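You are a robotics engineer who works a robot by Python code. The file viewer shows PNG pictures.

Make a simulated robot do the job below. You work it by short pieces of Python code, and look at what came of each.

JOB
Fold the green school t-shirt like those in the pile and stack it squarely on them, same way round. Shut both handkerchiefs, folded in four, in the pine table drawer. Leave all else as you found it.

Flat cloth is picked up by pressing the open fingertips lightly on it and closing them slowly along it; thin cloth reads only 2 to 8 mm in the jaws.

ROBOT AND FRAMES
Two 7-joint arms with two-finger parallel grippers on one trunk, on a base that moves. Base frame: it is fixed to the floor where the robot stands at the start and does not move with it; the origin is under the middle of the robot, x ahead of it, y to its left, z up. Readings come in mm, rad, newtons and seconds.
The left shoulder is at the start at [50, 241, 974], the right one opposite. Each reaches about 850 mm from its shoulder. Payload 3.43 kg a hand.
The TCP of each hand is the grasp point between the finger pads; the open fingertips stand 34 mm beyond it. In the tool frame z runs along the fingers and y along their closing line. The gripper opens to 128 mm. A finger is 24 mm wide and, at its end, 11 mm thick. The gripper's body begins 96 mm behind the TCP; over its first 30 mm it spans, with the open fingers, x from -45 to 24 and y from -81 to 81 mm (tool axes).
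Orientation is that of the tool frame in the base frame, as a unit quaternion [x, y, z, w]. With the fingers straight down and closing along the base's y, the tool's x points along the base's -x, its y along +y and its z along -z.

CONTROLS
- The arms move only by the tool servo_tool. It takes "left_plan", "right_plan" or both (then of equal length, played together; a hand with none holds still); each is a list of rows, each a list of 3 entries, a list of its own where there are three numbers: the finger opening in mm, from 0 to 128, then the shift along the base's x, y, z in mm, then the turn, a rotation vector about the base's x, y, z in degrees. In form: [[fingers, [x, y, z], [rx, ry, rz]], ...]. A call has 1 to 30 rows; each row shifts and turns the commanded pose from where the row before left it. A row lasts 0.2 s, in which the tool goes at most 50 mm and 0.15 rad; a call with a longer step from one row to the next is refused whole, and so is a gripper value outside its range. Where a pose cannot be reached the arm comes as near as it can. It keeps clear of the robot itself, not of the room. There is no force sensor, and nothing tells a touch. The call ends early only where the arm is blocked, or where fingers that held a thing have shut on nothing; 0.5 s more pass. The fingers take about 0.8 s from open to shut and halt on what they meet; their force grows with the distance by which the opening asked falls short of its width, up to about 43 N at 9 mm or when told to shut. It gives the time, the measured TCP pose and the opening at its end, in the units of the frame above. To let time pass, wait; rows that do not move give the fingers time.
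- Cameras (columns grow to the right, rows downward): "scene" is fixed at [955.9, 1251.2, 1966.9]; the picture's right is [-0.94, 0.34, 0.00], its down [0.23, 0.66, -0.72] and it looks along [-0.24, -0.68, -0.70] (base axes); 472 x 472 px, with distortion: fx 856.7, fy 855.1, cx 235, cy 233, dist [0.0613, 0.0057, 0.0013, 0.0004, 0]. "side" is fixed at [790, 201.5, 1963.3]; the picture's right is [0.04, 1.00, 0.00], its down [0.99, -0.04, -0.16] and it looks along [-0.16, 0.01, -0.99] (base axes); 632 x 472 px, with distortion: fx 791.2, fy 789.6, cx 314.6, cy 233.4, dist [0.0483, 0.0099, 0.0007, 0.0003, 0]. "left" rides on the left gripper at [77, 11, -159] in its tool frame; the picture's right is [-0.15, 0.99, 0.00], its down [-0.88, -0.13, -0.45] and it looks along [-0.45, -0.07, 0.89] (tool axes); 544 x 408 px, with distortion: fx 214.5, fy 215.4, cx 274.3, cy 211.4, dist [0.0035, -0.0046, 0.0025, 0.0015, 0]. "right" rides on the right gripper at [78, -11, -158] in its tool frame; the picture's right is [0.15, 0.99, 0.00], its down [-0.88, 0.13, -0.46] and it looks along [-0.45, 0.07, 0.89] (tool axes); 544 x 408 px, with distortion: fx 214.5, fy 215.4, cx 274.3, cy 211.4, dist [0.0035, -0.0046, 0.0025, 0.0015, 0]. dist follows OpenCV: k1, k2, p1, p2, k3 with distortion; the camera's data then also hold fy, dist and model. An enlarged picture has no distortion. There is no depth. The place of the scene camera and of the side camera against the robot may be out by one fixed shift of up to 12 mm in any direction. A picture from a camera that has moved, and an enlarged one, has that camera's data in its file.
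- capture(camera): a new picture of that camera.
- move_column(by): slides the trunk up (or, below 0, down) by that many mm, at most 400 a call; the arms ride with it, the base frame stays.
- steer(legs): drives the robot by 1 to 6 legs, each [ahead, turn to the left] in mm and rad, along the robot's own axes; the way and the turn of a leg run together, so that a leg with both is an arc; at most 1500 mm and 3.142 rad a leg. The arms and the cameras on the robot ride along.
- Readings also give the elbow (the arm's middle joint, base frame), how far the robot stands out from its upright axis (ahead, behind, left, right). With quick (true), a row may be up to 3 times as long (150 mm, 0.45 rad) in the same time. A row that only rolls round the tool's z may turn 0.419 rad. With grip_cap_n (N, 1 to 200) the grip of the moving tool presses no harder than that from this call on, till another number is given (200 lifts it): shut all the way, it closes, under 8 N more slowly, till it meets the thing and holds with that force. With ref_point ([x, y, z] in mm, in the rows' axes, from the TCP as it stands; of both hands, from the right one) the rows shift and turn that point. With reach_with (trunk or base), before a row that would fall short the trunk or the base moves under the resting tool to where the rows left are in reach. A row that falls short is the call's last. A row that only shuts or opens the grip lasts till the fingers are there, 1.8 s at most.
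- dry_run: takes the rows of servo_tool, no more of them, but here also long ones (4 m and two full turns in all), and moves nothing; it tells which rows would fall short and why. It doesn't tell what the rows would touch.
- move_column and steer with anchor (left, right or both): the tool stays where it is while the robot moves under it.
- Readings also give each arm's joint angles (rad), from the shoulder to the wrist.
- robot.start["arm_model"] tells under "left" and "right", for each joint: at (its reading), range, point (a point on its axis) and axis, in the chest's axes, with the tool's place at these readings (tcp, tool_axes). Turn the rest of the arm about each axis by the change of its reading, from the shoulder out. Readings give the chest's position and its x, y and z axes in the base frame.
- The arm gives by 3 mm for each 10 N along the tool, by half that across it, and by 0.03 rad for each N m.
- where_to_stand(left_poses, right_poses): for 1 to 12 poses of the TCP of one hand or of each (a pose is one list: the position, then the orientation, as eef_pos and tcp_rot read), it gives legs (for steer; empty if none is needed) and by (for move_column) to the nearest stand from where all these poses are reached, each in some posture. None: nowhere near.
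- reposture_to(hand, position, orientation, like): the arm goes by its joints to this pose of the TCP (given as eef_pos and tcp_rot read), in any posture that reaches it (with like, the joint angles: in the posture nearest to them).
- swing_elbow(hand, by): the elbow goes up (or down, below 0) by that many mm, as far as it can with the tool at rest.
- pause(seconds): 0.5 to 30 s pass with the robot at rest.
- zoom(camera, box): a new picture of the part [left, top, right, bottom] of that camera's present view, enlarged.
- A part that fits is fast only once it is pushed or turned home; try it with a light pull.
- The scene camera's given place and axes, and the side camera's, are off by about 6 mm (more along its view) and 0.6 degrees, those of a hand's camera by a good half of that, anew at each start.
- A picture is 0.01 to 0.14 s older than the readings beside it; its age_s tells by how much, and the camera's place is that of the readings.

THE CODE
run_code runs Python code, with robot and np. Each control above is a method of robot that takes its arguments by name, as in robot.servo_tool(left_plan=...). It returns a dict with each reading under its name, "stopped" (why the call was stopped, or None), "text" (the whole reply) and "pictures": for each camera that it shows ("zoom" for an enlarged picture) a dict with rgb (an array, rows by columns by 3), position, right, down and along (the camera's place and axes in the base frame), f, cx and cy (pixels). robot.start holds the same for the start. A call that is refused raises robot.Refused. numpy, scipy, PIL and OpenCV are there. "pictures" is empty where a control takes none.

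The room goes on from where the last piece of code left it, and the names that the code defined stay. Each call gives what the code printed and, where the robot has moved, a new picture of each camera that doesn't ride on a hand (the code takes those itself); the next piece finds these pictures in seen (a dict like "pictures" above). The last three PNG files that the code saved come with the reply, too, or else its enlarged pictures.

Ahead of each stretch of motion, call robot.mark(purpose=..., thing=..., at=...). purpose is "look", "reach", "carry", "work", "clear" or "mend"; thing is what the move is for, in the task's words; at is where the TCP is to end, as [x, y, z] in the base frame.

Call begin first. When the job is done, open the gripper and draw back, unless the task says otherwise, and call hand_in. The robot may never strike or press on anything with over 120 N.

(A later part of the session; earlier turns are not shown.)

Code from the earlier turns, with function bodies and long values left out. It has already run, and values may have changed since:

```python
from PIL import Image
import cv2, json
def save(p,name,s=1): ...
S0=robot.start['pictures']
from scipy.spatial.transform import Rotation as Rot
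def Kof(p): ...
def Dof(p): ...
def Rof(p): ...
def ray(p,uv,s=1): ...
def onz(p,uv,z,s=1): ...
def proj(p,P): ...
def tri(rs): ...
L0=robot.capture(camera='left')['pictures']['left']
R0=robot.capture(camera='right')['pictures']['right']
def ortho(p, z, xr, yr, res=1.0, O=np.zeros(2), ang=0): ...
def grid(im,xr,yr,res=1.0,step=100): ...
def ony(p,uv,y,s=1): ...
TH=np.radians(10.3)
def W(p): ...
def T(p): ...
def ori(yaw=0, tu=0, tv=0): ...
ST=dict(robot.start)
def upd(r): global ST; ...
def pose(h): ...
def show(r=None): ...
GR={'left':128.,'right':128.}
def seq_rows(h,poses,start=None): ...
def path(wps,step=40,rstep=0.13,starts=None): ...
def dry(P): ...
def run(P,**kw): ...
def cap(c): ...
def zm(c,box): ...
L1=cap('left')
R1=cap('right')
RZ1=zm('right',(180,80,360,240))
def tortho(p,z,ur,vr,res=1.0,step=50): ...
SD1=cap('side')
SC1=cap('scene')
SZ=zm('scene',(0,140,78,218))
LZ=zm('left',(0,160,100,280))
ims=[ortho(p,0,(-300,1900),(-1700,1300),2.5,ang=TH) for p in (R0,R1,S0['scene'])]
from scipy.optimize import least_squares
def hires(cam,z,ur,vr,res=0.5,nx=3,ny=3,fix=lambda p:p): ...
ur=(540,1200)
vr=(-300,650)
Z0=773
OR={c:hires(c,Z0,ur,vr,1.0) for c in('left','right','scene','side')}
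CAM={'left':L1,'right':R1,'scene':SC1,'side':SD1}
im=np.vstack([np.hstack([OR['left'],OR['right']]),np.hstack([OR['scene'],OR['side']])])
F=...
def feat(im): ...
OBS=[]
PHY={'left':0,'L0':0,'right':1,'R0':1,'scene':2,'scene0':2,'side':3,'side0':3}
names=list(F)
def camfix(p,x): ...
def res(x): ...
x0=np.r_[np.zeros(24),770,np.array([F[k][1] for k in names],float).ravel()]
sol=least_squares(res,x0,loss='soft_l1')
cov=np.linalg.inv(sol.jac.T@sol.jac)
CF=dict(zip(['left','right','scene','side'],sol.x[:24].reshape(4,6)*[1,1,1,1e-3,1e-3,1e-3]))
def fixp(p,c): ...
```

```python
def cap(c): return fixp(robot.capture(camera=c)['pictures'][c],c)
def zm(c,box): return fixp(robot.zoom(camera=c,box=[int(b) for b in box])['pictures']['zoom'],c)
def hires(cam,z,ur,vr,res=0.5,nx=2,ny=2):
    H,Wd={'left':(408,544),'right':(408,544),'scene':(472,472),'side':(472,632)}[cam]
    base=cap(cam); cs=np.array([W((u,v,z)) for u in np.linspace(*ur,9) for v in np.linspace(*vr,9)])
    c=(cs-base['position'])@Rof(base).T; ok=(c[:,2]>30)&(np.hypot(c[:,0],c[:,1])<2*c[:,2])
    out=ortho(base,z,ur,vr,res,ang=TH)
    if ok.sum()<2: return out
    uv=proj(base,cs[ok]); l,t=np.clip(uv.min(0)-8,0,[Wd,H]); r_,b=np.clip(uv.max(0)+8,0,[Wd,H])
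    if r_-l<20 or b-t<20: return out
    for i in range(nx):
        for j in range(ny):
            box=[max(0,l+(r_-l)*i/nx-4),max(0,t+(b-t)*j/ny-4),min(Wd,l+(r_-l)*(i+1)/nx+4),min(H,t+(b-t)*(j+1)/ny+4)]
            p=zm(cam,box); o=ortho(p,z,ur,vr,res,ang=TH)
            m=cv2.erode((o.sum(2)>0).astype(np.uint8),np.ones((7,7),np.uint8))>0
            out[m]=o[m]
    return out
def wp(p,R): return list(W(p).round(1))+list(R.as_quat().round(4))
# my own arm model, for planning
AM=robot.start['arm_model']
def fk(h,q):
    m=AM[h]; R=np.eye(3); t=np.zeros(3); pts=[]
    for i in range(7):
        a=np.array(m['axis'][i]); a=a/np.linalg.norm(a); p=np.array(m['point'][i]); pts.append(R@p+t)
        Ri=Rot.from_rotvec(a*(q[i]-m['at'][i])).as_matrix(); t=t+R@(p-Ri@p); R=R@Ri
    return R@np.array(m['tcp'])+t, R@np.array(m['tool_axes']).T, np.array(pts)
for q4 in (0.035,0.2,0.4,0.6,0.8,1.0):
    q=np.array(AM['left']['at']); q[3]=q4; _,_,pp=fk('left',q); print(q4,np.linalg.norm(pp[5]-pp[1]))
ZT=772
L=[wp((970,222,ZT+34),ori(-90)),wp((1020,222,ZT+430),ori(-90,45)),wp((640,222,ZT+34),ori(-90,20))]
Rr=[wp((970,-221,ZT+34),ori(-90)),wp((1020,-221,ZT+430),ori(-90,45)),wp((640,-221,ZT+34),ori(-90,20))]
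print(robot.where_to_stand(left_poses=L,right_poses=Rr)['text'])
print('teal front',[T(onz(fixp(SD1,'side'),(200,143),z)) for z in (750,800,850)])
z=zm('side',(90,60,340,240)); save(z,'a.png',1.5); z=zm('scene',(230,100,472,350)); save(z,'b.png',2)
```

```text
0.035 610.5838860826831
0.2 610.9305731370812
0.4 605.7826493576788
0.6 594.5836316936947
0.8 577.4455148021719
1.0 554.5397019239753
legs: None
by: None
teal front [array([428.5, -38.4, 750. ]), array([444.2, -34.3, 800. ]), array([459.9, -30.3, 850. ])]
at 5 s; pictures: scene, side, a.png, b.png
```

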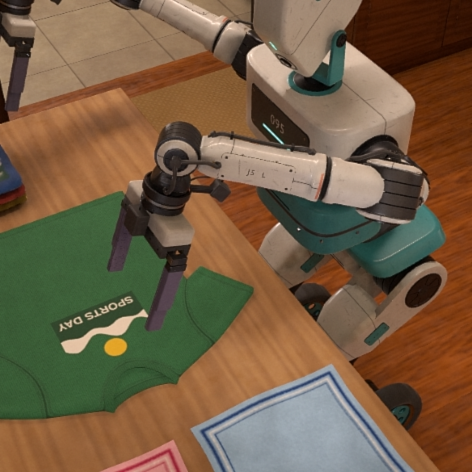

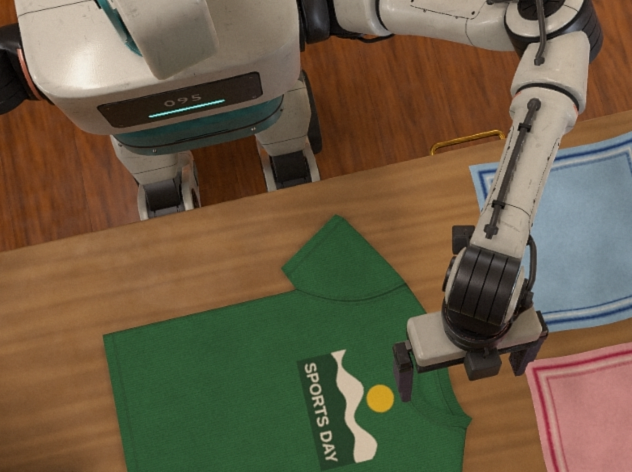

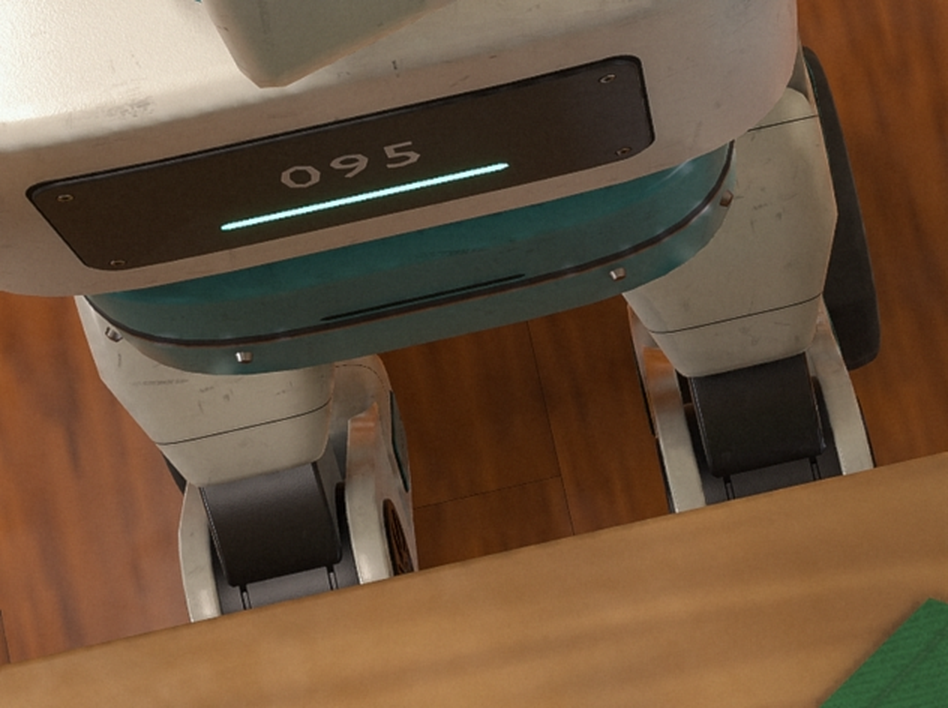

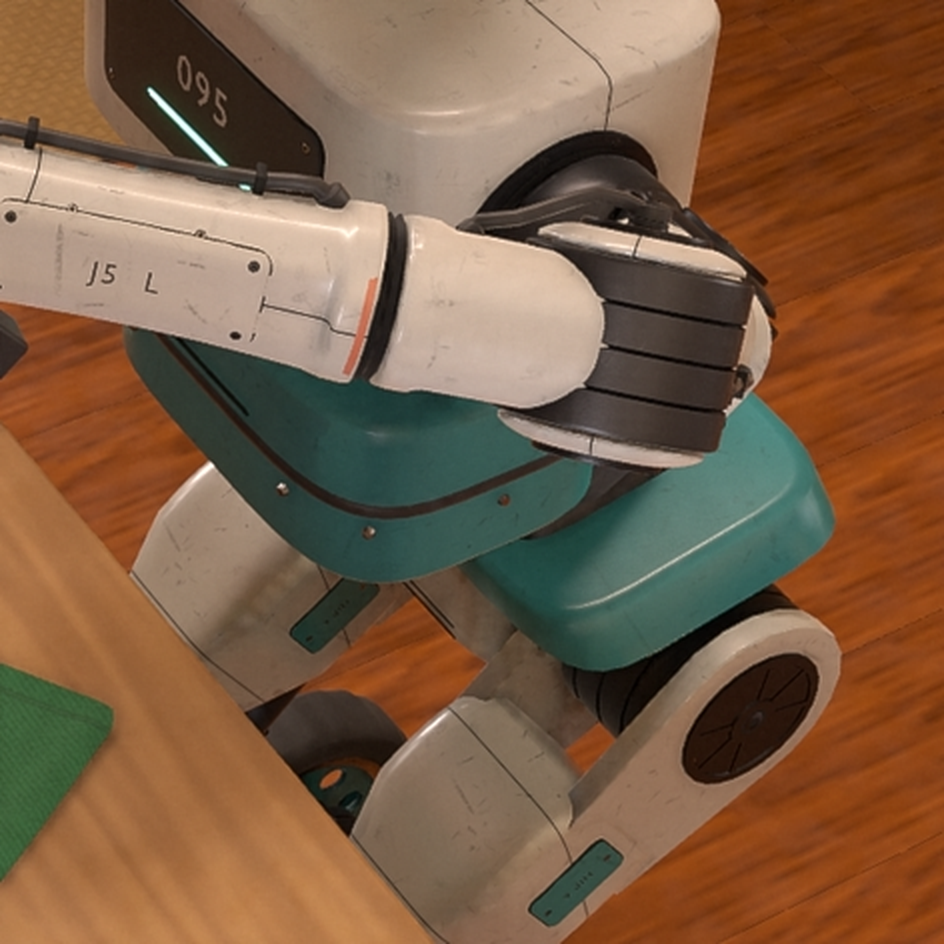

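```python
za=zm('side',(90,60,340,240)); zb=zm('scene',(230,100,472,350))
for nm,a,b in [('bolt1',(618,273),(283,489)),('bolt2',(727,199),(369,533)),('thigh seam outer',(822,296),(458,913))]:
    X,e=tri([ray(za,a,1.5),ray(zb,b,2)]); print(nm,T(X)-[295,-26,0],np.array(e))
for i in range(3):
    r=robot.where_to_stand(left_poses=[L[i]],right_poses=[Rr[i]]); print(i,r['text'].replace('\n',' '))
for i in ([0,1],[0,2]):
    r=robot.where_to_stand(left_poses=[L[j] for j in i],right_poses=[Rr[j] for j in i]); print(i,r['text'].replace('\n',' '))
for u in (900,920,940,970):
    dry(path({'left':[((u,222,ZT+34),ori(-90),50)],'right':[((u,-221,ZT+34),ori(-90),50)]}))
```

```text
bolt1 [136.8  74.6 773.3] [0. 0.]
bolt2 [115.7 124.9 773.1] [0.2 0.2]
thigh seam outer [ 69.4 173.5 476.1] [8.2 8.2]
0 legs: [[75.0, 0.0]] by: 100.0
1 legs: [[75.0, 0.0]] by: 200.0
2 legs: [] by: -100.0
[0, 1] legs: [[75.0, 0.0]] by: 200.0
[0, 2] legs: None by: None
13 rows: left hand would fall short: row 10, 11, 12, 13 (row 10: joint 1, 2 at its end (1 is at the shoulder); short by 7.0 mm and 0.052 rad; another posture of the arm reaches the last pose; with reach_with the robot looks for a place from which the rows are in reach)
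13 rows: left hand would fall short: row 9, 10, 11, 12, 13 (row 9: joint 1, 2 at its end (1 is at the shoulder); short by 9.0 mm and 0.07 rad; another posture of the arm reaches the last pose; with reach_with the robot looks for a place from which the rows are in reach)
13 rows: left hand would fall short: row 8, 9, 10, 11, 12, 13 (row 8: joint 1, 2 at its end (1 is at the shoulder); short by 13.0 mm and 0.087 rad; another posture of the arm reaches the last pose; with reach_with the robot looks for a place from which the rows are in reach)
13 rows: left hand would fall short: row 7, 8, 9, 10, 11, 12, 13 (row 7: joint 1, 2 at its end (1 is at the shoulder); short by 19.0 mm and 0.122 rad; no clear posture reaches the last pose from here; it does with the base 100.0 mm ahead and 0.0 to the left; it does with the tool turned by [0.052, -0.262, 0.0] rad about the base axes; with reach_with the robot looks for a place from which the rows are in reach)
right hand would fall short: row 12, 13 (row 12: the arm is stretched; short by 10.0 mm and 0.052 rad; no clear posture reaches the last pose from here; it does with the base 100.0 mm ahead and 0.0 to the left; it does with the tool turned by [0.436, -0.297, 0.0] rad about the base axes; with reach_with the robot looks for a place from which the rows are in reach)
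at 5 s; pictures: scene, side, 070_zoom.png, 071_zoom.png
```

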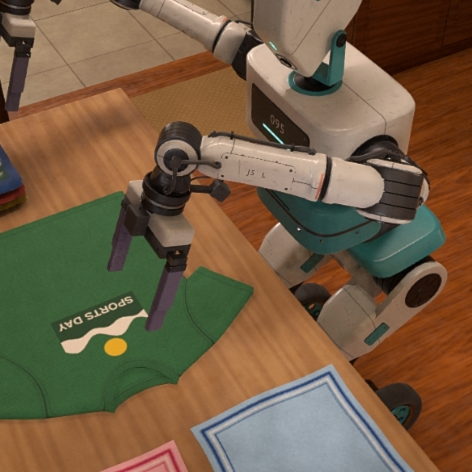

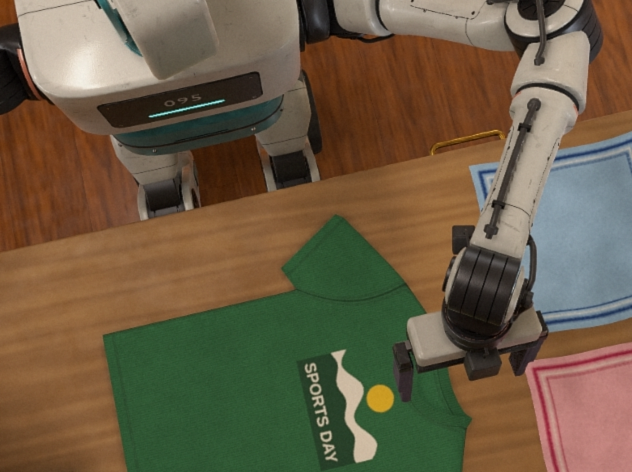

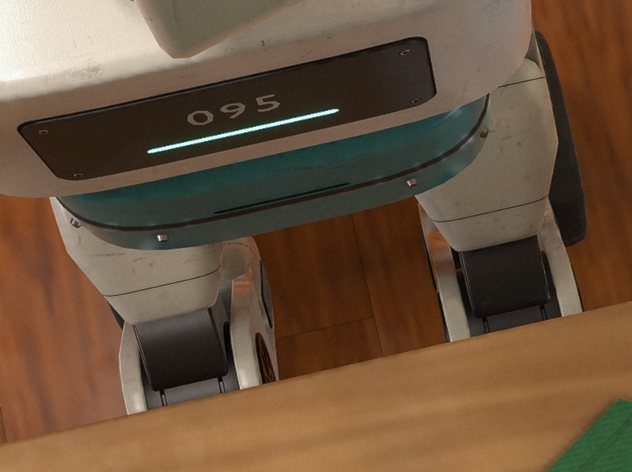

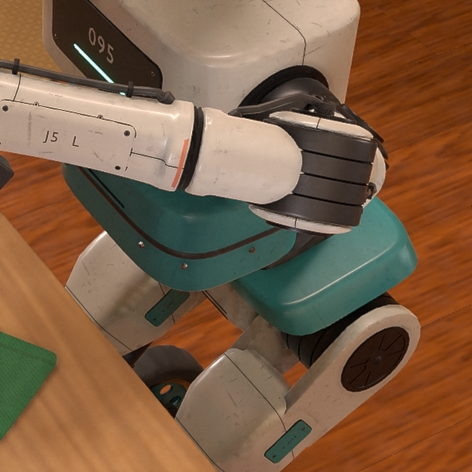

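```python
robot.mark(purpose='reach',thing='green school t-shirt, far fold line',at=W((970,-221,ZT+34)).tolist())
r=upd(robot.move_column(by=190)); show(r); print(r['stands out'])
zb=zm('scene',(230,60,472,350)); save(zb,'b.png',2)
```

```text
left uvz [ 850.3  230.6 1198.5] z_tool [0.34, 0.0, -0.94] y_tool [-0.0, 1.0, 0.0] grip 128.0 q [-0.7, 2.501, 1.035, 1.384, 2.012, -1.461, 0.607] elb [ 520.3  385.2 1355. ]
right uvz [ 850.9 -400.6 1200. ] z_tool [0.34, 0.0, -0.94] y_tool [-0.0, 1.0, 0.0] grip 128.0 q [2.096, 0.888, -1.536, 1.276, -1.511, 1.765, -2.749] elb [ 527.9 -495.4 1270. ]
t 7.9 base [292.  -25.8] 10.6 chest [295.7, 26.4, 1163.8] [-335.0, 66.0]
[580.0, 280.0, 490.0, 530.0]
at 8 s; pictures: scene, side, b.png
```

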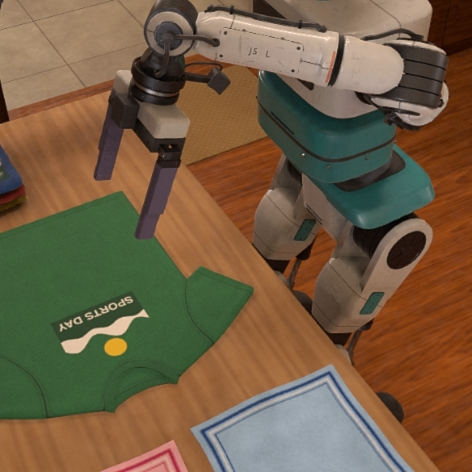

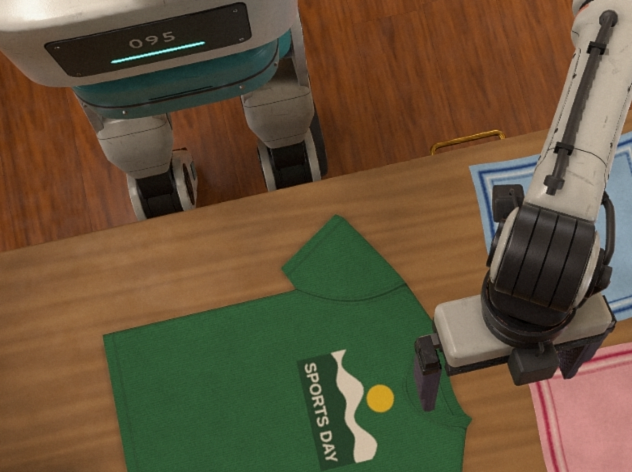

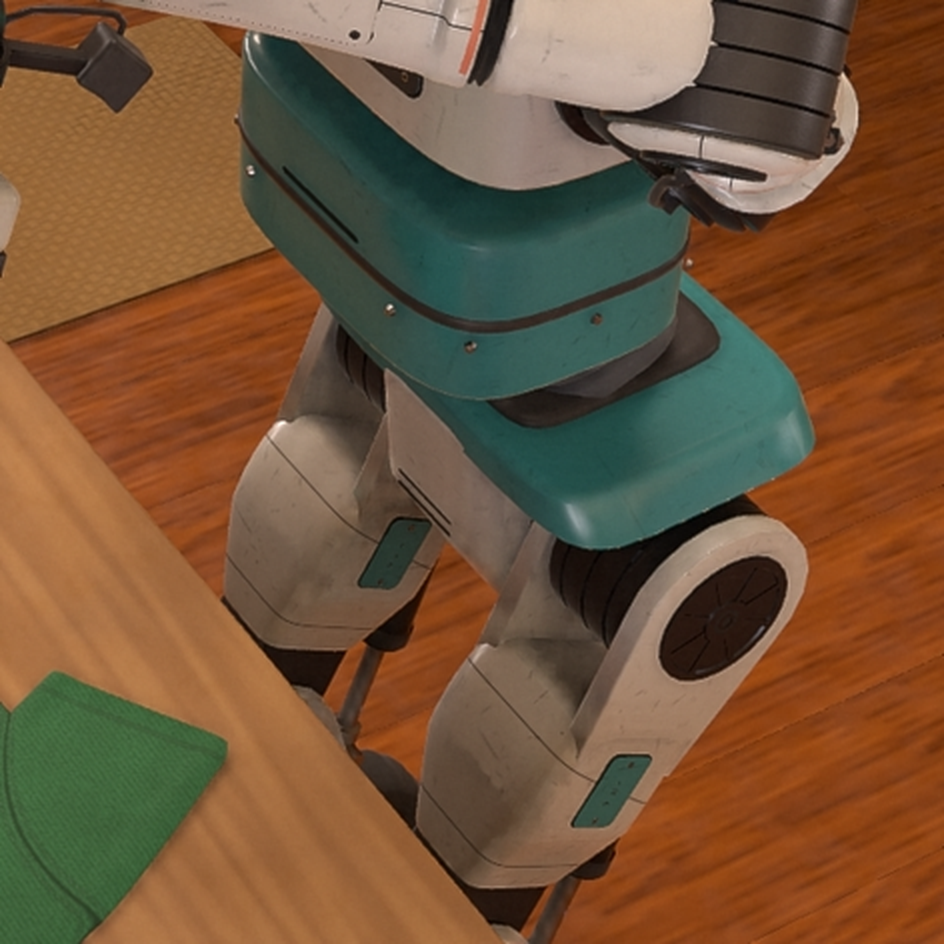

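```python
r=upd(robot.steer(legs=[[78,0]])); show(r)
def chest(): return np.array(ST['chest position'],float),np.array(ST['chest axes'],float).T
def ik(h,p,R,q0,ch=None,elb=None,w=1e-2):
    c,A=ch or chest(); pc=A.T@(W(p)-c); Rc=A.T@R.as_matrix(); rg=np.array(AM[h]['range'])
    def f(q):
        t,M,pp=fk(h,q); e=[(t-pc),Rot.from_matrix(M@Rc.T).as_rotvec()*200,(q-q0)*w*30]
        return np.concatenate(e)
    s=least_squares(f,np.clip(q0,rg[:,0]+.04,rg[:,1]-.04),bounds=(rg[:,0]+.03,rg[:,1]-.03))
    pp=fk(h,s.x)[2]
    return s.x,np.linalg.norm(s.fun[:6]),T(c+A@pp[3])
for h,v,yaw,q0 in [('left',222,-90,[1.6,0.5,-1.0,0.7,1.0,-1.4,-1.2]),('right',-221,90,[1.6,0.5,-1.0,0.7,-2.0,1.4,1.9]),('right',-221,90,[1.6,0.5,-1.0,0.7,1.0,-1.4,-1.2]),('right',-221,-90,[1.6,0.5,-1.4,0.7,-1.6,1.4,-1.2])]:
    q=np.array(q0); print(h,yaw)
    for p,R in [((970,v,ZT+90),ori(yaw)),((970,v,ZT+34),ori(yaw)),((1000,v,ZT+220),ori(yaw,20)),((1055,v,ZT+420),ori(yaw,40)),((900,v,ZT+250),ori(yaw,30)),((700,v,ZT+40),ori(yaw,20))]:
        q,e,el=ik(h,p,R,q); print('  ',p,np.round(q,2).tolist(),round(e,1),el)
```

```text
left uvz [ 932.2  230.4 1197. ] z_tool [0.34, 0.0, -0.94] y_tool [-0.0, 1.0, 0.0] grip 128.0 q [-0.702, 2.503, 1.037, 1.381, 2.014, -1.464, 0.606] elb [ 599.5  385.  1355. ]
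right uvz [ 932.8 -400.5 1198. ] z_tool [0.34, 0.0, -0.94] y_tool [-0.0, 1.0, 0.0] grip 128.0 q [2.096, 0.887, -1.538, 1.274, -1.511, 1.766, -2.751] elb [ 607.2 -495.6 1270. ]
t 8.8 base [376.5 -28.8] 10.6 chest [376.2, 41.0, 1163.8] [-335.0, 66.0]
left -90
   (970, 222, 862) [1.24, 0.49, -1.12, 1.06, 1.17, -1.66, -1.09] 0.0 [ 696.2  344.6 1078.5]
   (970, 222, 806) [1.16, 0.46, -1.15, 0.99, 1.14, -1.55, -1.12] 0.0 [ 692.2  336.1 1056.5]
   (1000, 222, 992) [1.35, 0.62, -1.03, 1.39, 1.09, -1.64, -0.95] 0.0 [ 684.5  381.6 1114.9]
   (1055, 222, 1192) [1.66, 0.54, -0.98, 1.24, 1.01, -1.61, -1.04] 0.0 [ 699.9  359.  1199. ]
   (900, 222, 1022) [1.3, 0.93, -1.02, 2.01, 1.11, -1.64, -0.63] 0.0 [ 621.5  452.7 1119.7]
   (700, 222, 812) [0.19, 1.08, -0.7, 2.48, 0.6, -1.53, -0.49] 2.9 [ 471.6  480.9 1010.6]
right 90
   (970, -221, 862) [1.27, 0.4, -1.19, 1.05, -1.94, 1.65, 2.15] 0.0 [ 709.6 -370.4 1082.7]
   (970, -221, 806) [1.19, 0.37, -1.22, 0.97, -1.98, 1.54, 2.12] 0.0 [ 705.  -361.9 1060. ]
   (1000, -221, 992) [1.39, 0.53, -1.11, 1.38, -2.05, 1.64, 2.3] 0.0 [ 702.  -407.8 1122.8]
   (1055, -221, 1192) [1.7, 0.45, -1.05, 1.23, -2.13, 1.61, 2.21] 0.0 [ 711.3 -385.7 1210.4]
   (900, -221, 1022) [1.37, 0.79, -1.11, 2.0, -2.06, 1.69, 2.64] 0.0 [ 656.5 -474.5 1124.7]
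   (700, -221, 812) [0.73, 0.98, -1.31, 2.48, -2.55, 1.58, 2.97] 0.0 [ 556.5 -514.9 1025.9]
right 90
   (970, -221, 862) [1.24, 0.39, -1.14, 1.05, 1.15, -1.67, -1.0] 0.0 [ 708.6 -367.7 1076.3]
   (970, -221, 806) [1.17, 0.36, -1.16, 0.97, 1.12, -1.56, -1.03] 0.0 [ 703.6 -359.5 1054.1]
   (1000, -221, 992) [1.36, 0.51, -1.06, 1.38, 1.05, -1.67, -0.86] 0.0 [ 702.6 -404.1 1114.7]
   (1055, -221, 1192) [1.68, 0.43, -1.0, 1.23, 0.97, -1.63, -0.95] 0.0 [ 713.7 -382.1 1204.2]
   (900, -221, 1022) [1.32, 0.77, -1.05, 2.0, 1.05, -1.72, -0.52] 0.0 [ 657.9 -470.5 1113.8]
   (700, -221, 812) [0.79, 0.99, -1.37, 2.48, 0.6, -1.56, -0.14] 0.0 [ 562.8 -516.2 1034.6]
right -90
   (970, -221, 862) [1.44, 0.43, -1.55, 1.05, -1.66, 1.48, -0.95] 0.0 [ 715.5 -378.6 1126.2]
   (970, -221, 806) [1.36, 0.39, -1.58, 0.97, -1.69, 1.38, -0.98] 0.0 [ 714.5 -368.6 1099.8]
   (1000, -221, 992) [1.62, 0.58, -1.48, 1.38, -1.81, 1.45, -0.77] 0.0 [ 697.7 -421.  1177.6]
   (1055, -221, 1192) [1.89, 0.51, -1.4, 1.23, -1.88, 1.44, -0.86] 0.0 [ 693.5 -400.8 1254.2]
   (900, -221, 1022) [1.69, 0.85, -1.5, 2.0, -1.92, 1.47, -0.41] 0.0 [ 646.6 -486.9 1189.7]
   (700, -221, 812) [1.2, 0.99, -1.81, 2.48, -2.49, 1.42, 0.05] 0.0 [ 600.8 -515.6 1091.1]
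at 9 s; pictures: scene, side
```

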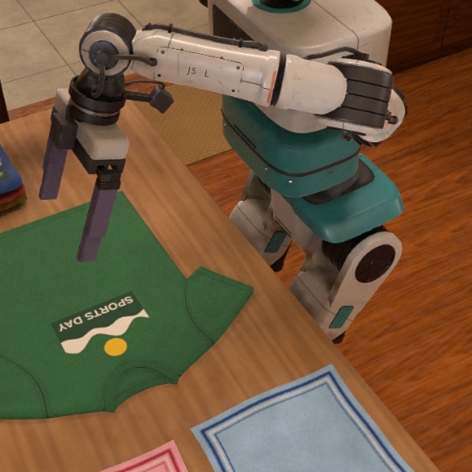

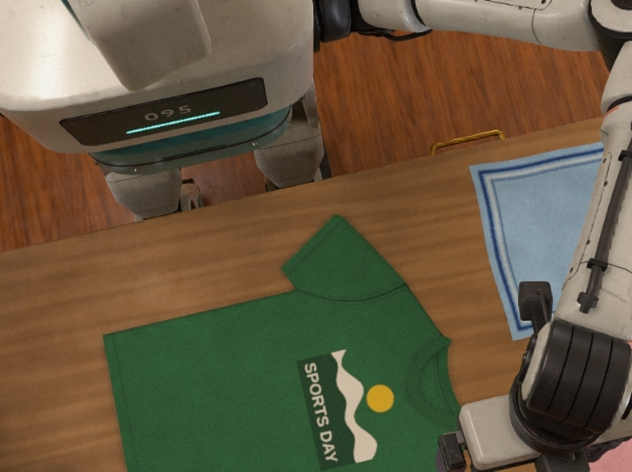

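```python
def repo(h,p,R,like):
    return upd(robot.reposture_to(hand=h,position=W(p).round(1).tolist(),orientation=R.as_quat().round(5).tolist(),like=[float(x) for x in like]))
robot.mark(purpose='reach',thing='green school t-shirt, far shoulder',at=W((970,222,ZT+34)).tolist())
try:
    r=repo('left',(970,222,ZT+150),ori(-90),[1.4,0.5,-1.2,1.1,1.25,-1.7,-1.05]); show(r)
except robot.Refused as e: print('L refused',e)
robot.mark(purpose='reach',thing='green school t-shirt, hem',at=W((970,-221,ZT+34)).tolist())
try:
    r=repo('right',(970,-221,ZT+150),ori(90),[1.4,0.42,-1.2,1.1,1.25,-1.7,-0.97]); show(r)
except robot.Refused as e: print('R refused',e)
```

```text
left uvz [970.2 221.9 921.8] z_tool [-0.0, 0.0, -1.0] y_tool [1.0, -0.0, -0.0] grip 128.0 q [1.344, 0.492, -1.129, 1.061, 1.229, -1.758, -1.08] elb [ 701.   345.2 1109. ]
right uvz [ 929.9 -400.4 1199.7] z_tool [0.34, 0.0, -0.94] y_tool [-0.0, 1.0, 0.0] grip 128.0 q [2.086, 0.89, -1.52, 1.279, -1.52, 1.77, -2.749] elb [ 608.  -496.7 1269. ]
t 13.7 base [376.6 -28.8] 10.6 chest [373.3, 40.6, 1164.3] [-335.0, 66.0]
left uvz [970.2 221.8 921.9] z_tool [-0.0, 0.0, -1.0] y_tool [1.0, -0.0, -0.0] grip 128.0 q [1.36, 0.497, -1.157, 1.063, 1.253, -1.747, -1.075] elb [ 701.2  346.2 1112. ]
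right uvz [ 969.5 -221.   922.5] z_tool [0.0, 0.0, -1.0] y_tool [-1.0, 0.0, -0.0] grip 128.0 q [1.382, 0.407, -1.204, 1.063, 1.274, -1.73, -0.967] elb [ 712.7 -373.5 1115. ]
t 21.2 base [376.6 -28.8] 10.6 chest [373.3, 40.5, 1163.3] [-335.0, 66.0]
at 21 s; pictures: scene, side
```

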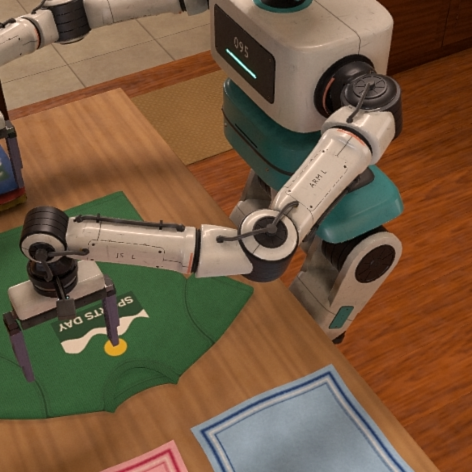

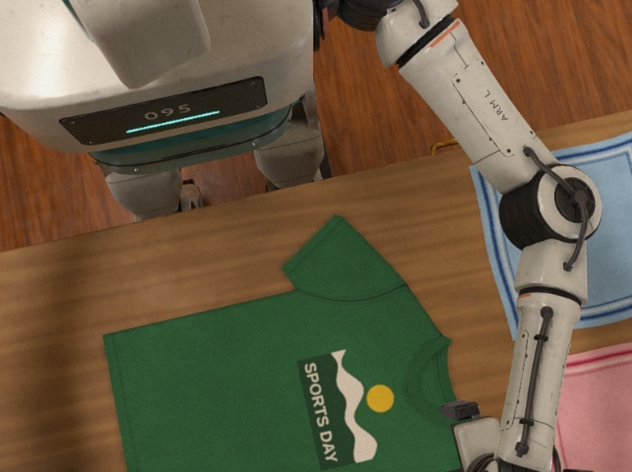

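```python
L2=cap('left');R2=cap('right')
def marks(im,ur,vr,res,pts,col=(255,0,0)):
    for u,v in pts: cv2.drawMarker(im,(int((v-vr[0])/res),int((u-ur[0])/res)),col,0,10,1)
    return im
u1=(780,1180)
a=marks(grid(hires('right',776,u1,(-560,-100),0.5),u1,(-560,-100),0.5,50),u1,(-560,-100),0.5,[(945,-221),(995,-221)])
b=marks(grid(hires('left',776,u1,(60,400),0.5),u1,(60,400),0.5,50),u1,(60,400),0.5,[(945,222),(995,222)])
Image.fromarray(np.hstack([a,b])).save('a.png'); save(R2,'b.png',2)
```

```text
at 21 s; pictures: a.png, b.png
```

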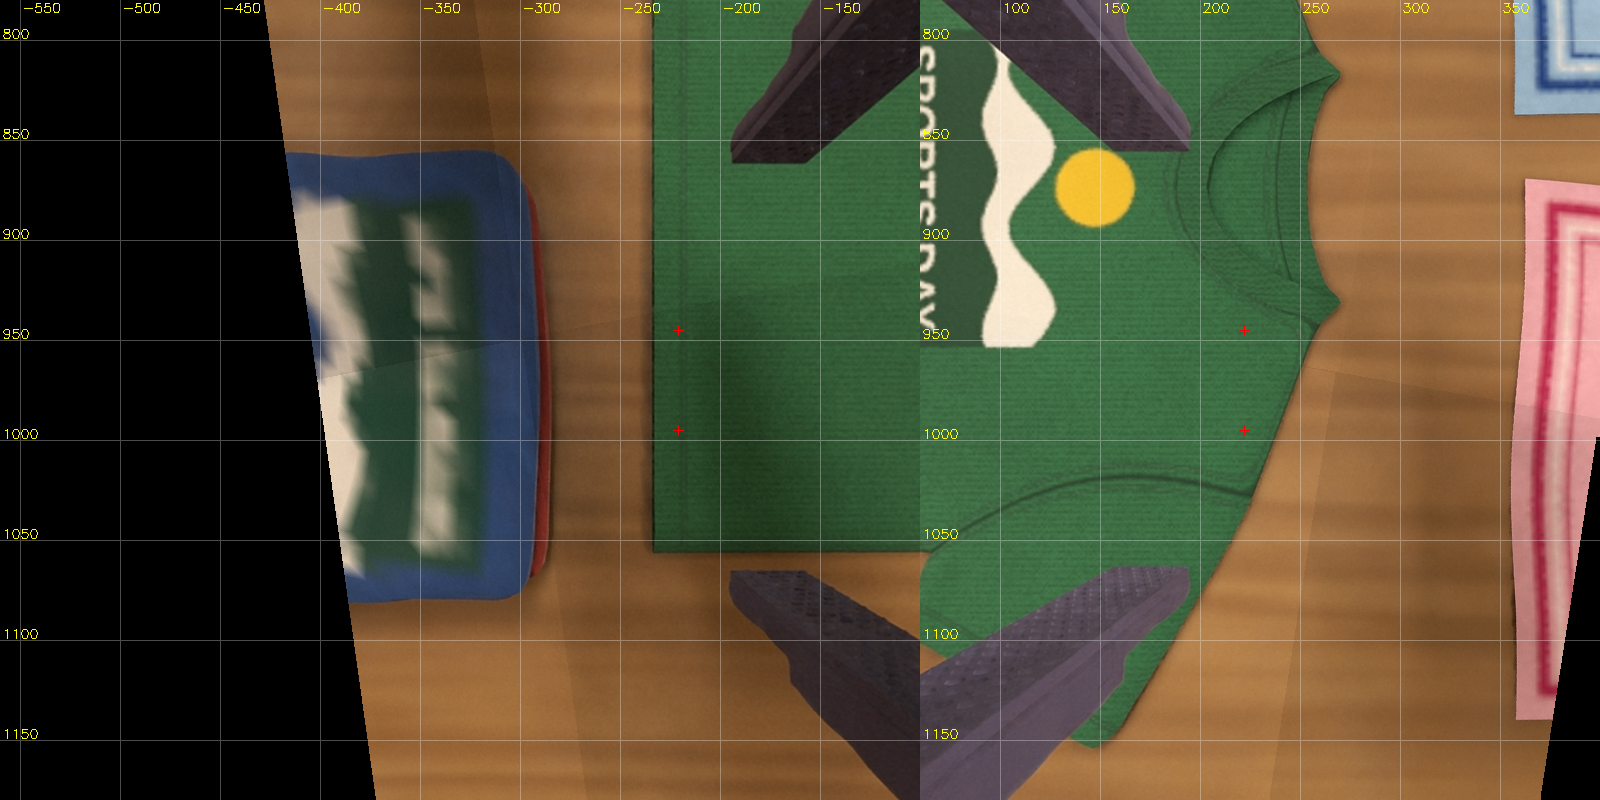

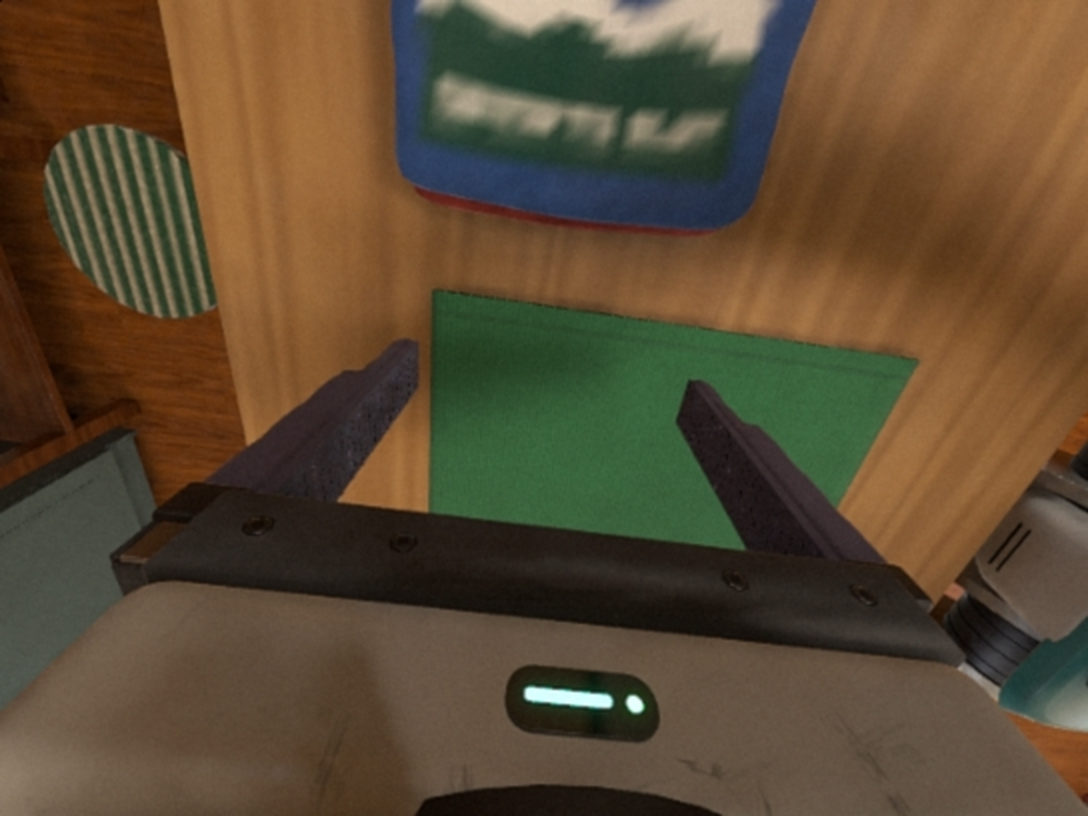

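```python
robot.mark(purpose='reach',thing='green school t-shirt, far fold line',at=W((969,-220,ZT+34)).tolist())
P=path({'left':[((969,224,ZT+34+15),ori(-90),50,30),((969,224,ZT+34),None,50,5)],'right':[((969,-220,ZT+34+15),ori(90),50,30),((969,-220,ZT+34),None,50,5)]})
r=run(P); show(r)
a=zm('right',(205,140,335,240)); b=zm('left',(205,140,335,240)); save(a,'a.png',1.5); save(b,'b.png',1.5)
```

```text
left uvz [968.6 224.8 807.1] z_tool [0.0, -0.0, -1.0] y_tool [1.0, 0.0, 0.0] grip 50.0 q [1.176, 0.469, -1.182, 0.979, 1.171, -1.532, -1.126] elb [ 690.6  338.  1061. ]
right uvz [ 969.7 -219.7  806.9] z_tool [-0.0, -0.01, -1.0] y_tool [-1.0, -0.0, 0.0] grip 50.2 q [1.208, 0.353, -1.243, 0.941, 1.18, -1.532, -1.028] elb [ 705.6 -356.9 1064. ]
t 22.9 base [376.5 -28.8] 10.6 chest [372.8, 40.5, 1163.4] [-335.0, 66.0]
at 23 s; pictures: scene, side, a.png, b.png
```

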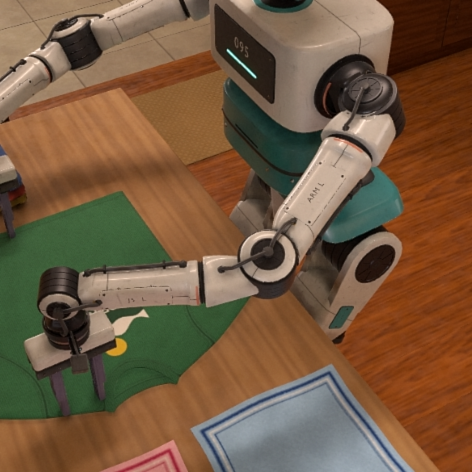

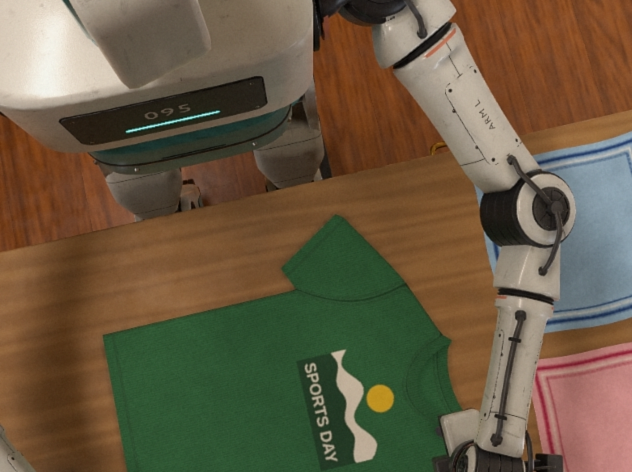

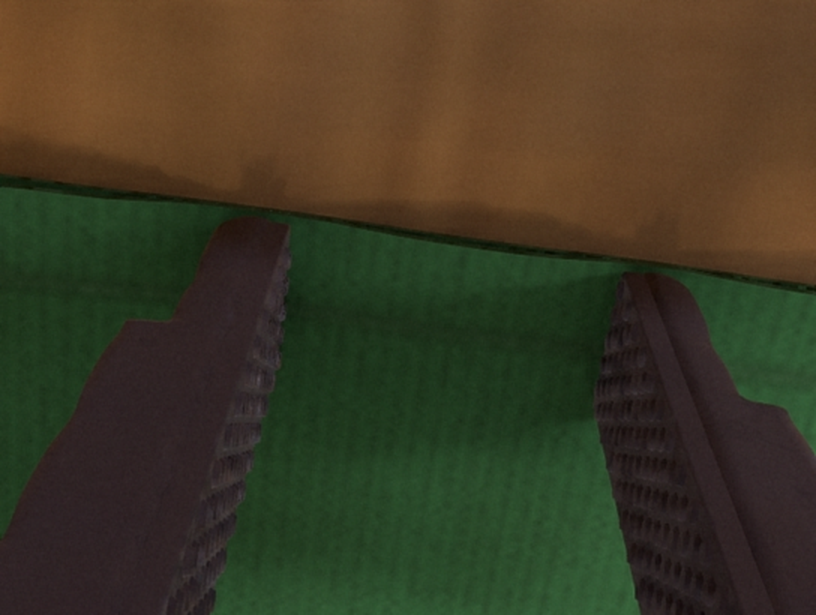

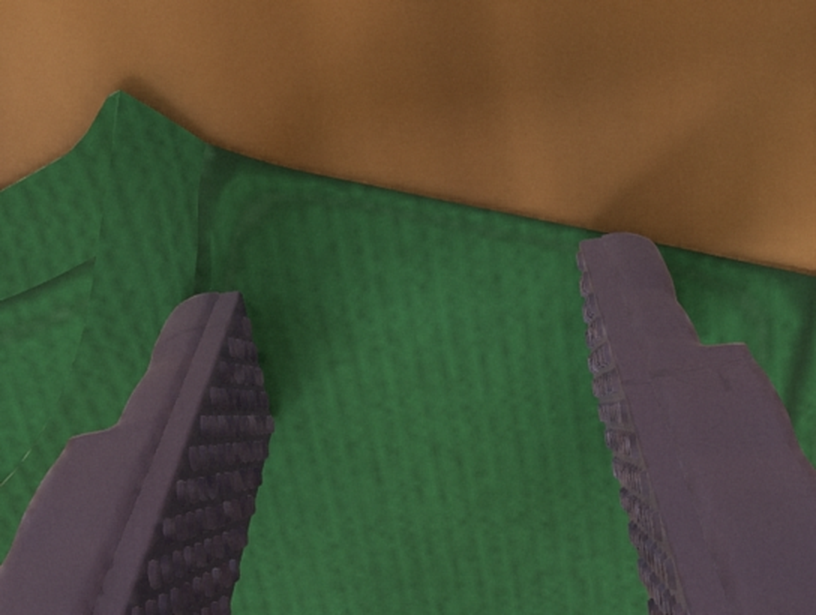

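```python
def close(hs,dz=-1.5,g0=None,n=10,**kw):
    pl={}
    for h in hs:
        g=GR[h]; rows=[[float(g*(1-(k+1)/n)),[0,0,dz if k==0 else 0],[0,0,0]] for k in range(n)]+[[0,[0,0,0],[0,0,0]]]
        pl[h+'_plan']=rows; GR[h]=0.
    r=upd(robot.servo_tool(**pl,**kw)); return r
robot.mark(purpose='work',thing='green school t-shirt, pinch the fold line',at=W((969,-220,ZT+34)).tolist())
r=close(['left','right']); show(r)
a=zm('right',(205,120,335,240)); b=zm('left',(205,120,335,240)); save(a,'a.png',1.5); save(b,'b.png',1.5)
c=zm('scene',(0,330,140,440)); save(c,'c.png',2)
```

```text
left uvz [968.5 223.9 806.6] z_tool [0.01, -0.0, -1.0] y_tool [1.0, 0.0, 0.01] grip 3.2 q [1.173, 0.471, -1.182, 0.988, 1.166, -1.529, -1.117] elb [ 689.8  339.1 1060. ]
right uvz [ 970.2 -219.3  807. ] z_tool [-0.0, 0.0, -1.0] y_tool [-1.0, -0.0, 0.0] grip 3.8 q [1.208, 0.351, -1.237, 0.937, 1.182, -1.529, -1.037] elb [ 705.6 -356.9 1063. ]
t 41.4 base [376.5 -28.8] 10.6 chest [372.5, 40.4, 1163.3] [-335.0, 66.0]
at 41 s; pictures: scene, side, a.png, b.png, c.png
```

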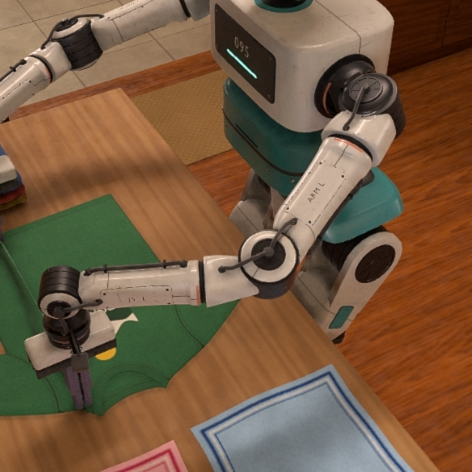

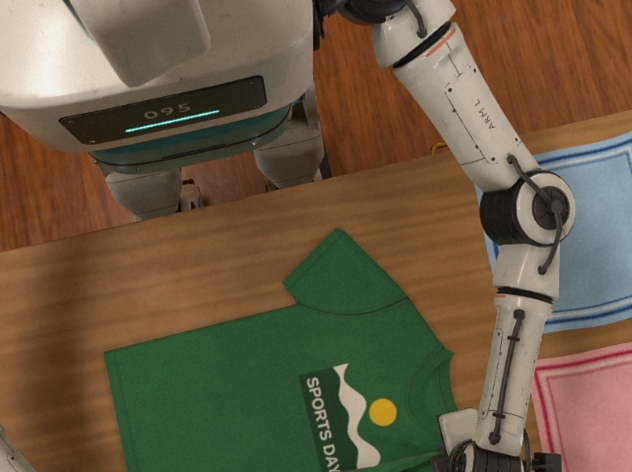

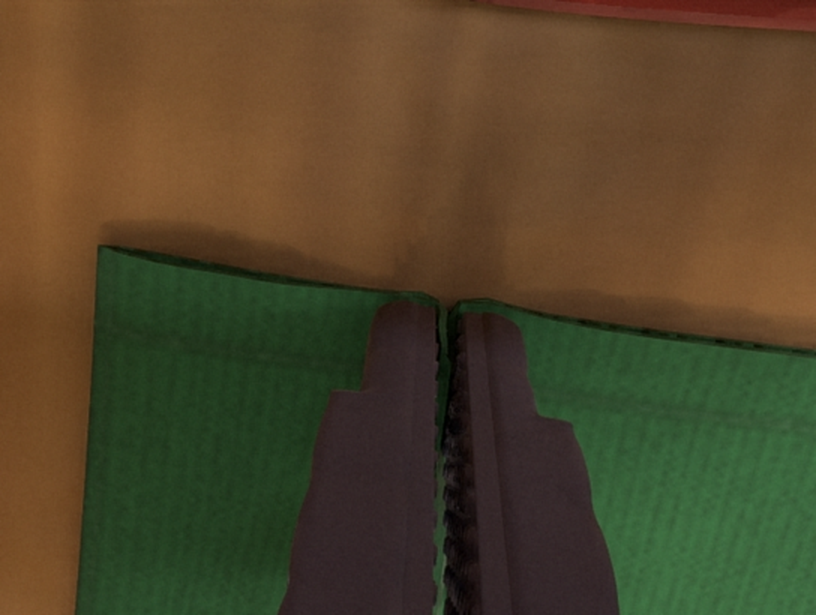

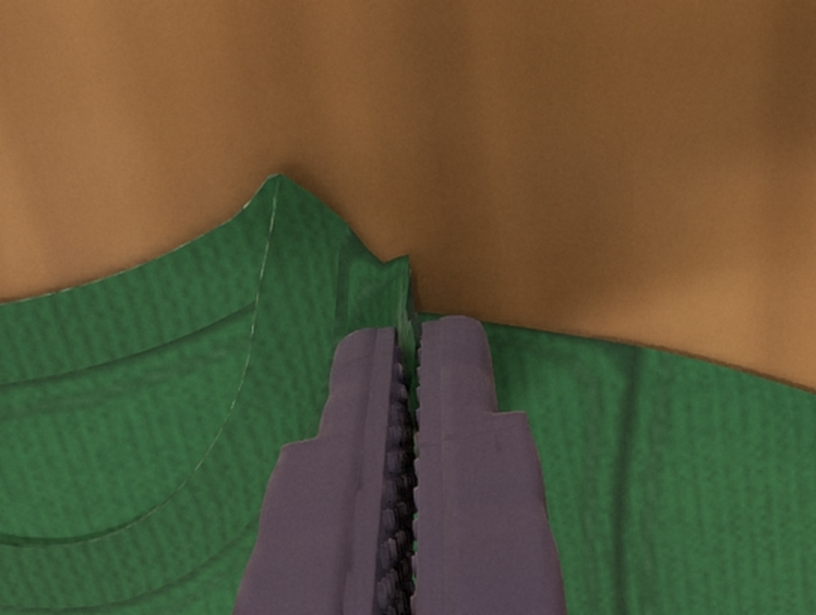

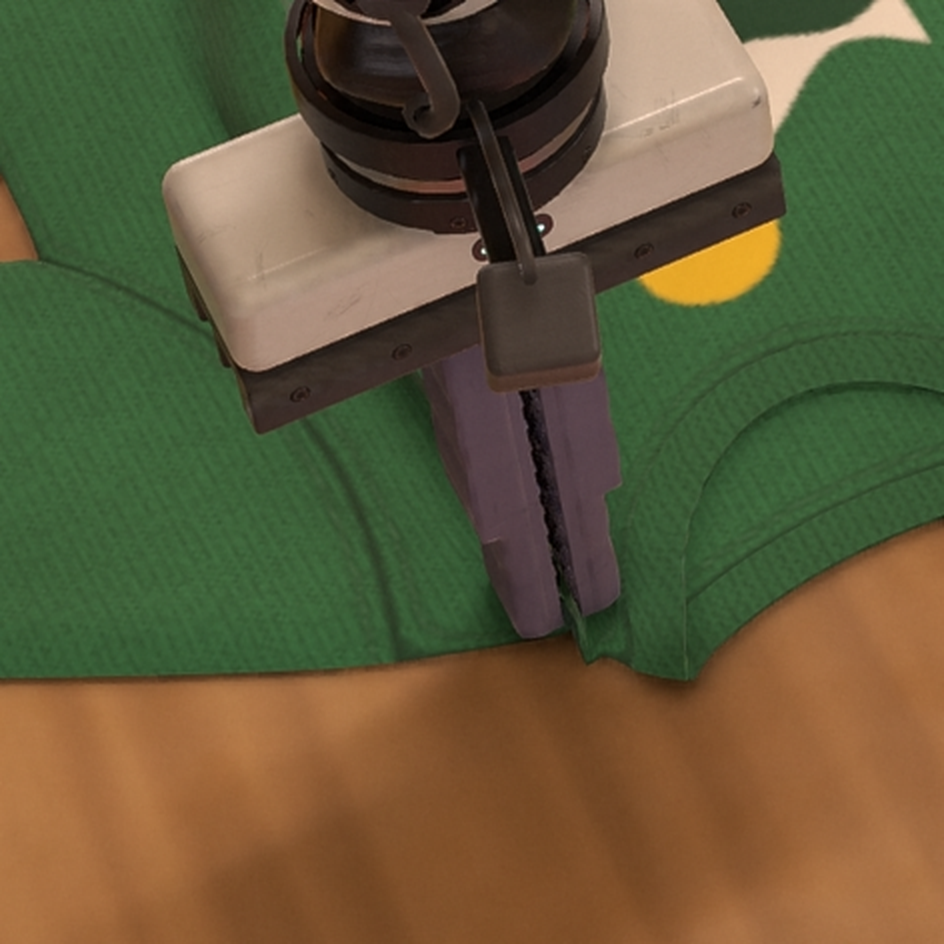

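```python
def tip(p,R): return np.array(p,float)-34*T(R.apply([0,0,1]))
def both(pts,vl=224,vrr=-219.5):
    # pts: (u,z,lean,step)
    return {'left':[(tip((u,vl,z),ori(-90,l)),ori(-90,l),None,s) for u,z,l,s in pts],'right':[(tip((u,vrr,z),ori(90,l)),ori(90,l),None,s) for u,z,l,s in pts]}
P=path(both([(971,792,0,10),(1000,930,14,28),(1055,1060,30,28),(1110,1145,40,25)])); dry(P)
P=path(both([(971,792,0,10),(1000,930,14,28)]))
robot.mark(purpose='work',thing='green school t-shirt, lift to turn it over',at=W(tip((1110,-220,1145),ori(90,40))).tolist())
r=run(P); show(r)
save(cap('right'),'a.png',2); save(cap('left'),'b.png',2)
```

```text
16 rows: every row is in reach
left uvz [992.5 224.2 961.2] z_tool [0.23, 0.0, -0.97] y_tool [0.97, -0.0, 0.23] grip 3.2 q [1.361, 0.593, -1.112, 1.274, 1.164, -1.646, -0.991] elb [ 687.8  373.  1117. ]
right uvz [ 991.1 -220.4  960.5] z_tool [0.24, 0.0, -0.97] y_tool [-0.97, 0.0, -0.24] grip 3.6 q [1.391, 0.496, -1.171, 1.279, 1.164, -1.637, -0.874] elb [ 703.  -399.1 1121. ]
t 43.4 base [376.6 -28.8] 10.6 chest [373.5, 40.6, 1163.5] [-335.0, 66.0]
at 44 s; pictures: scene, side, a.png, b.png
```

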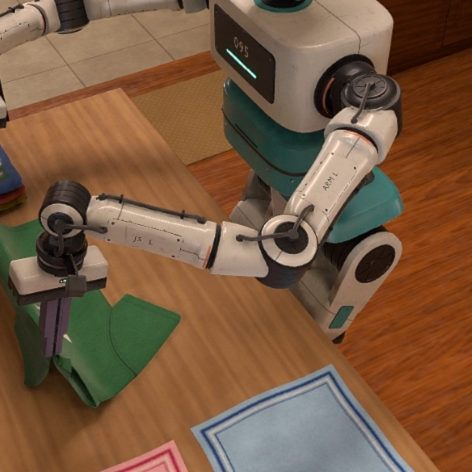

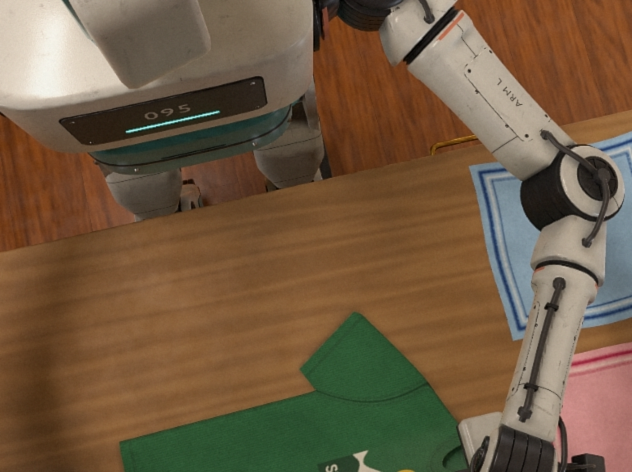

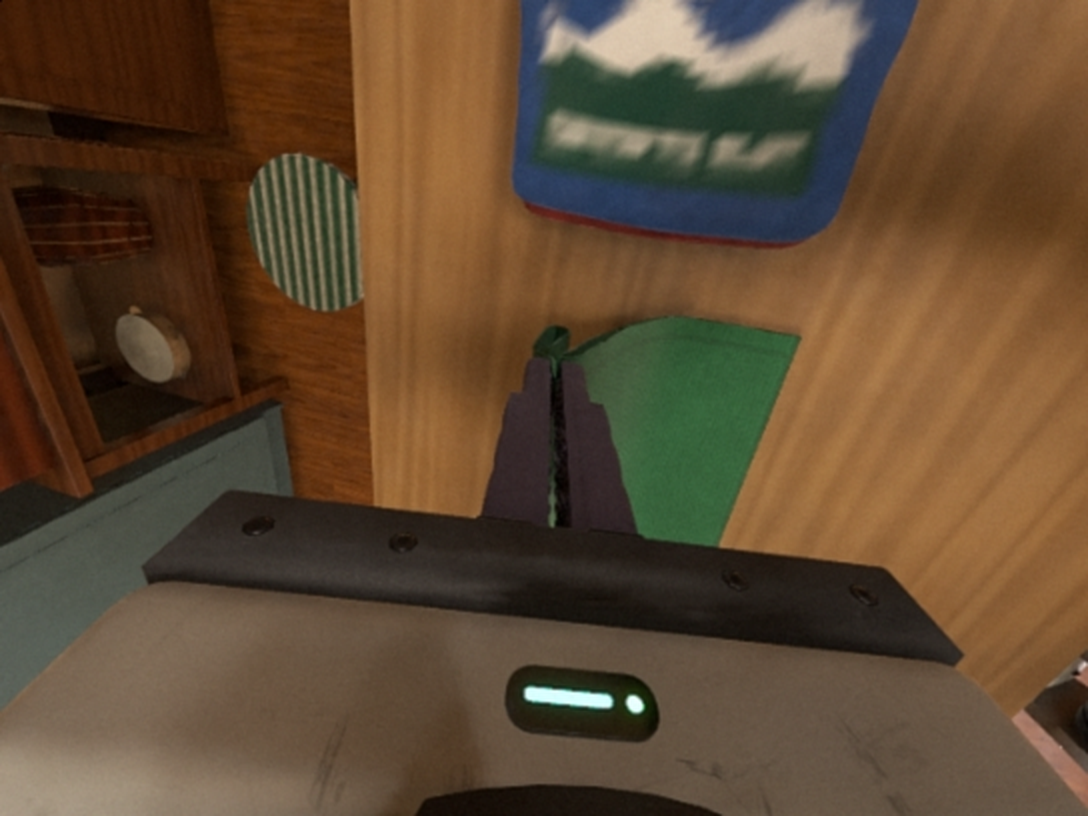

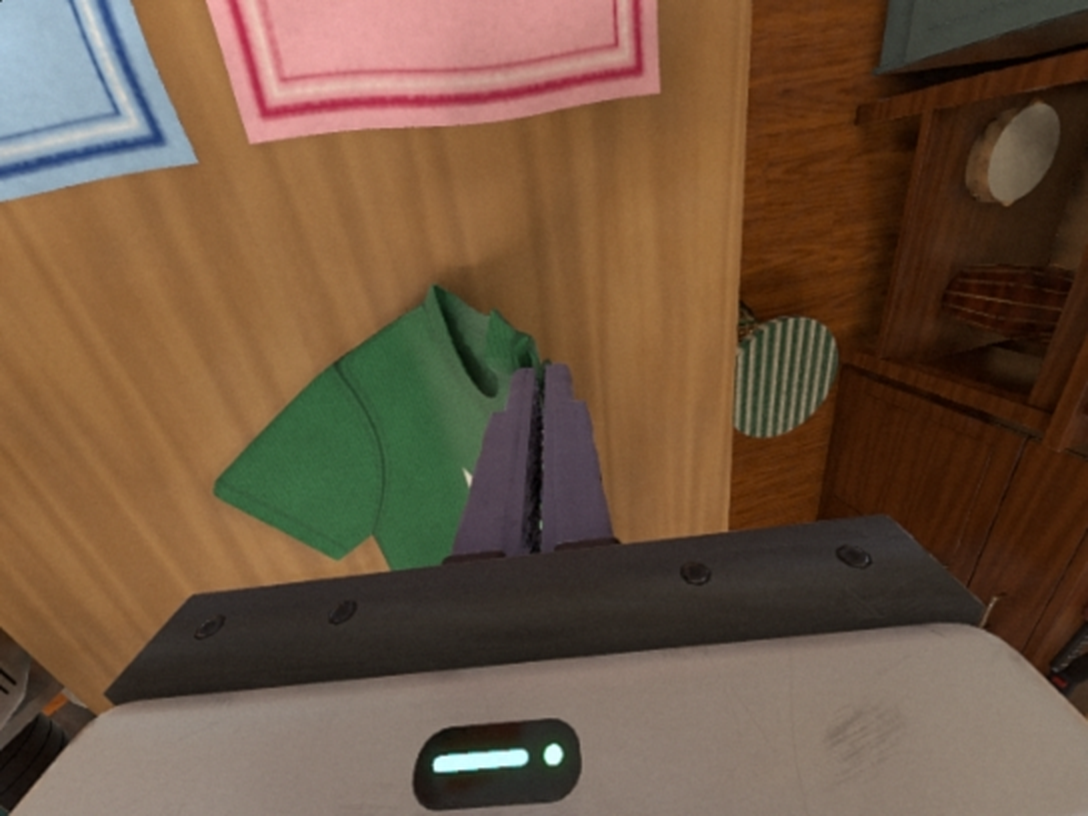

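```python
save(zm('right',(240,140,340,215)),'a.png',2); save(zm('scene',(0,220,200,420)),'b.png',2)
```

```text
at 44 s; pictures: a.png, b.png
```

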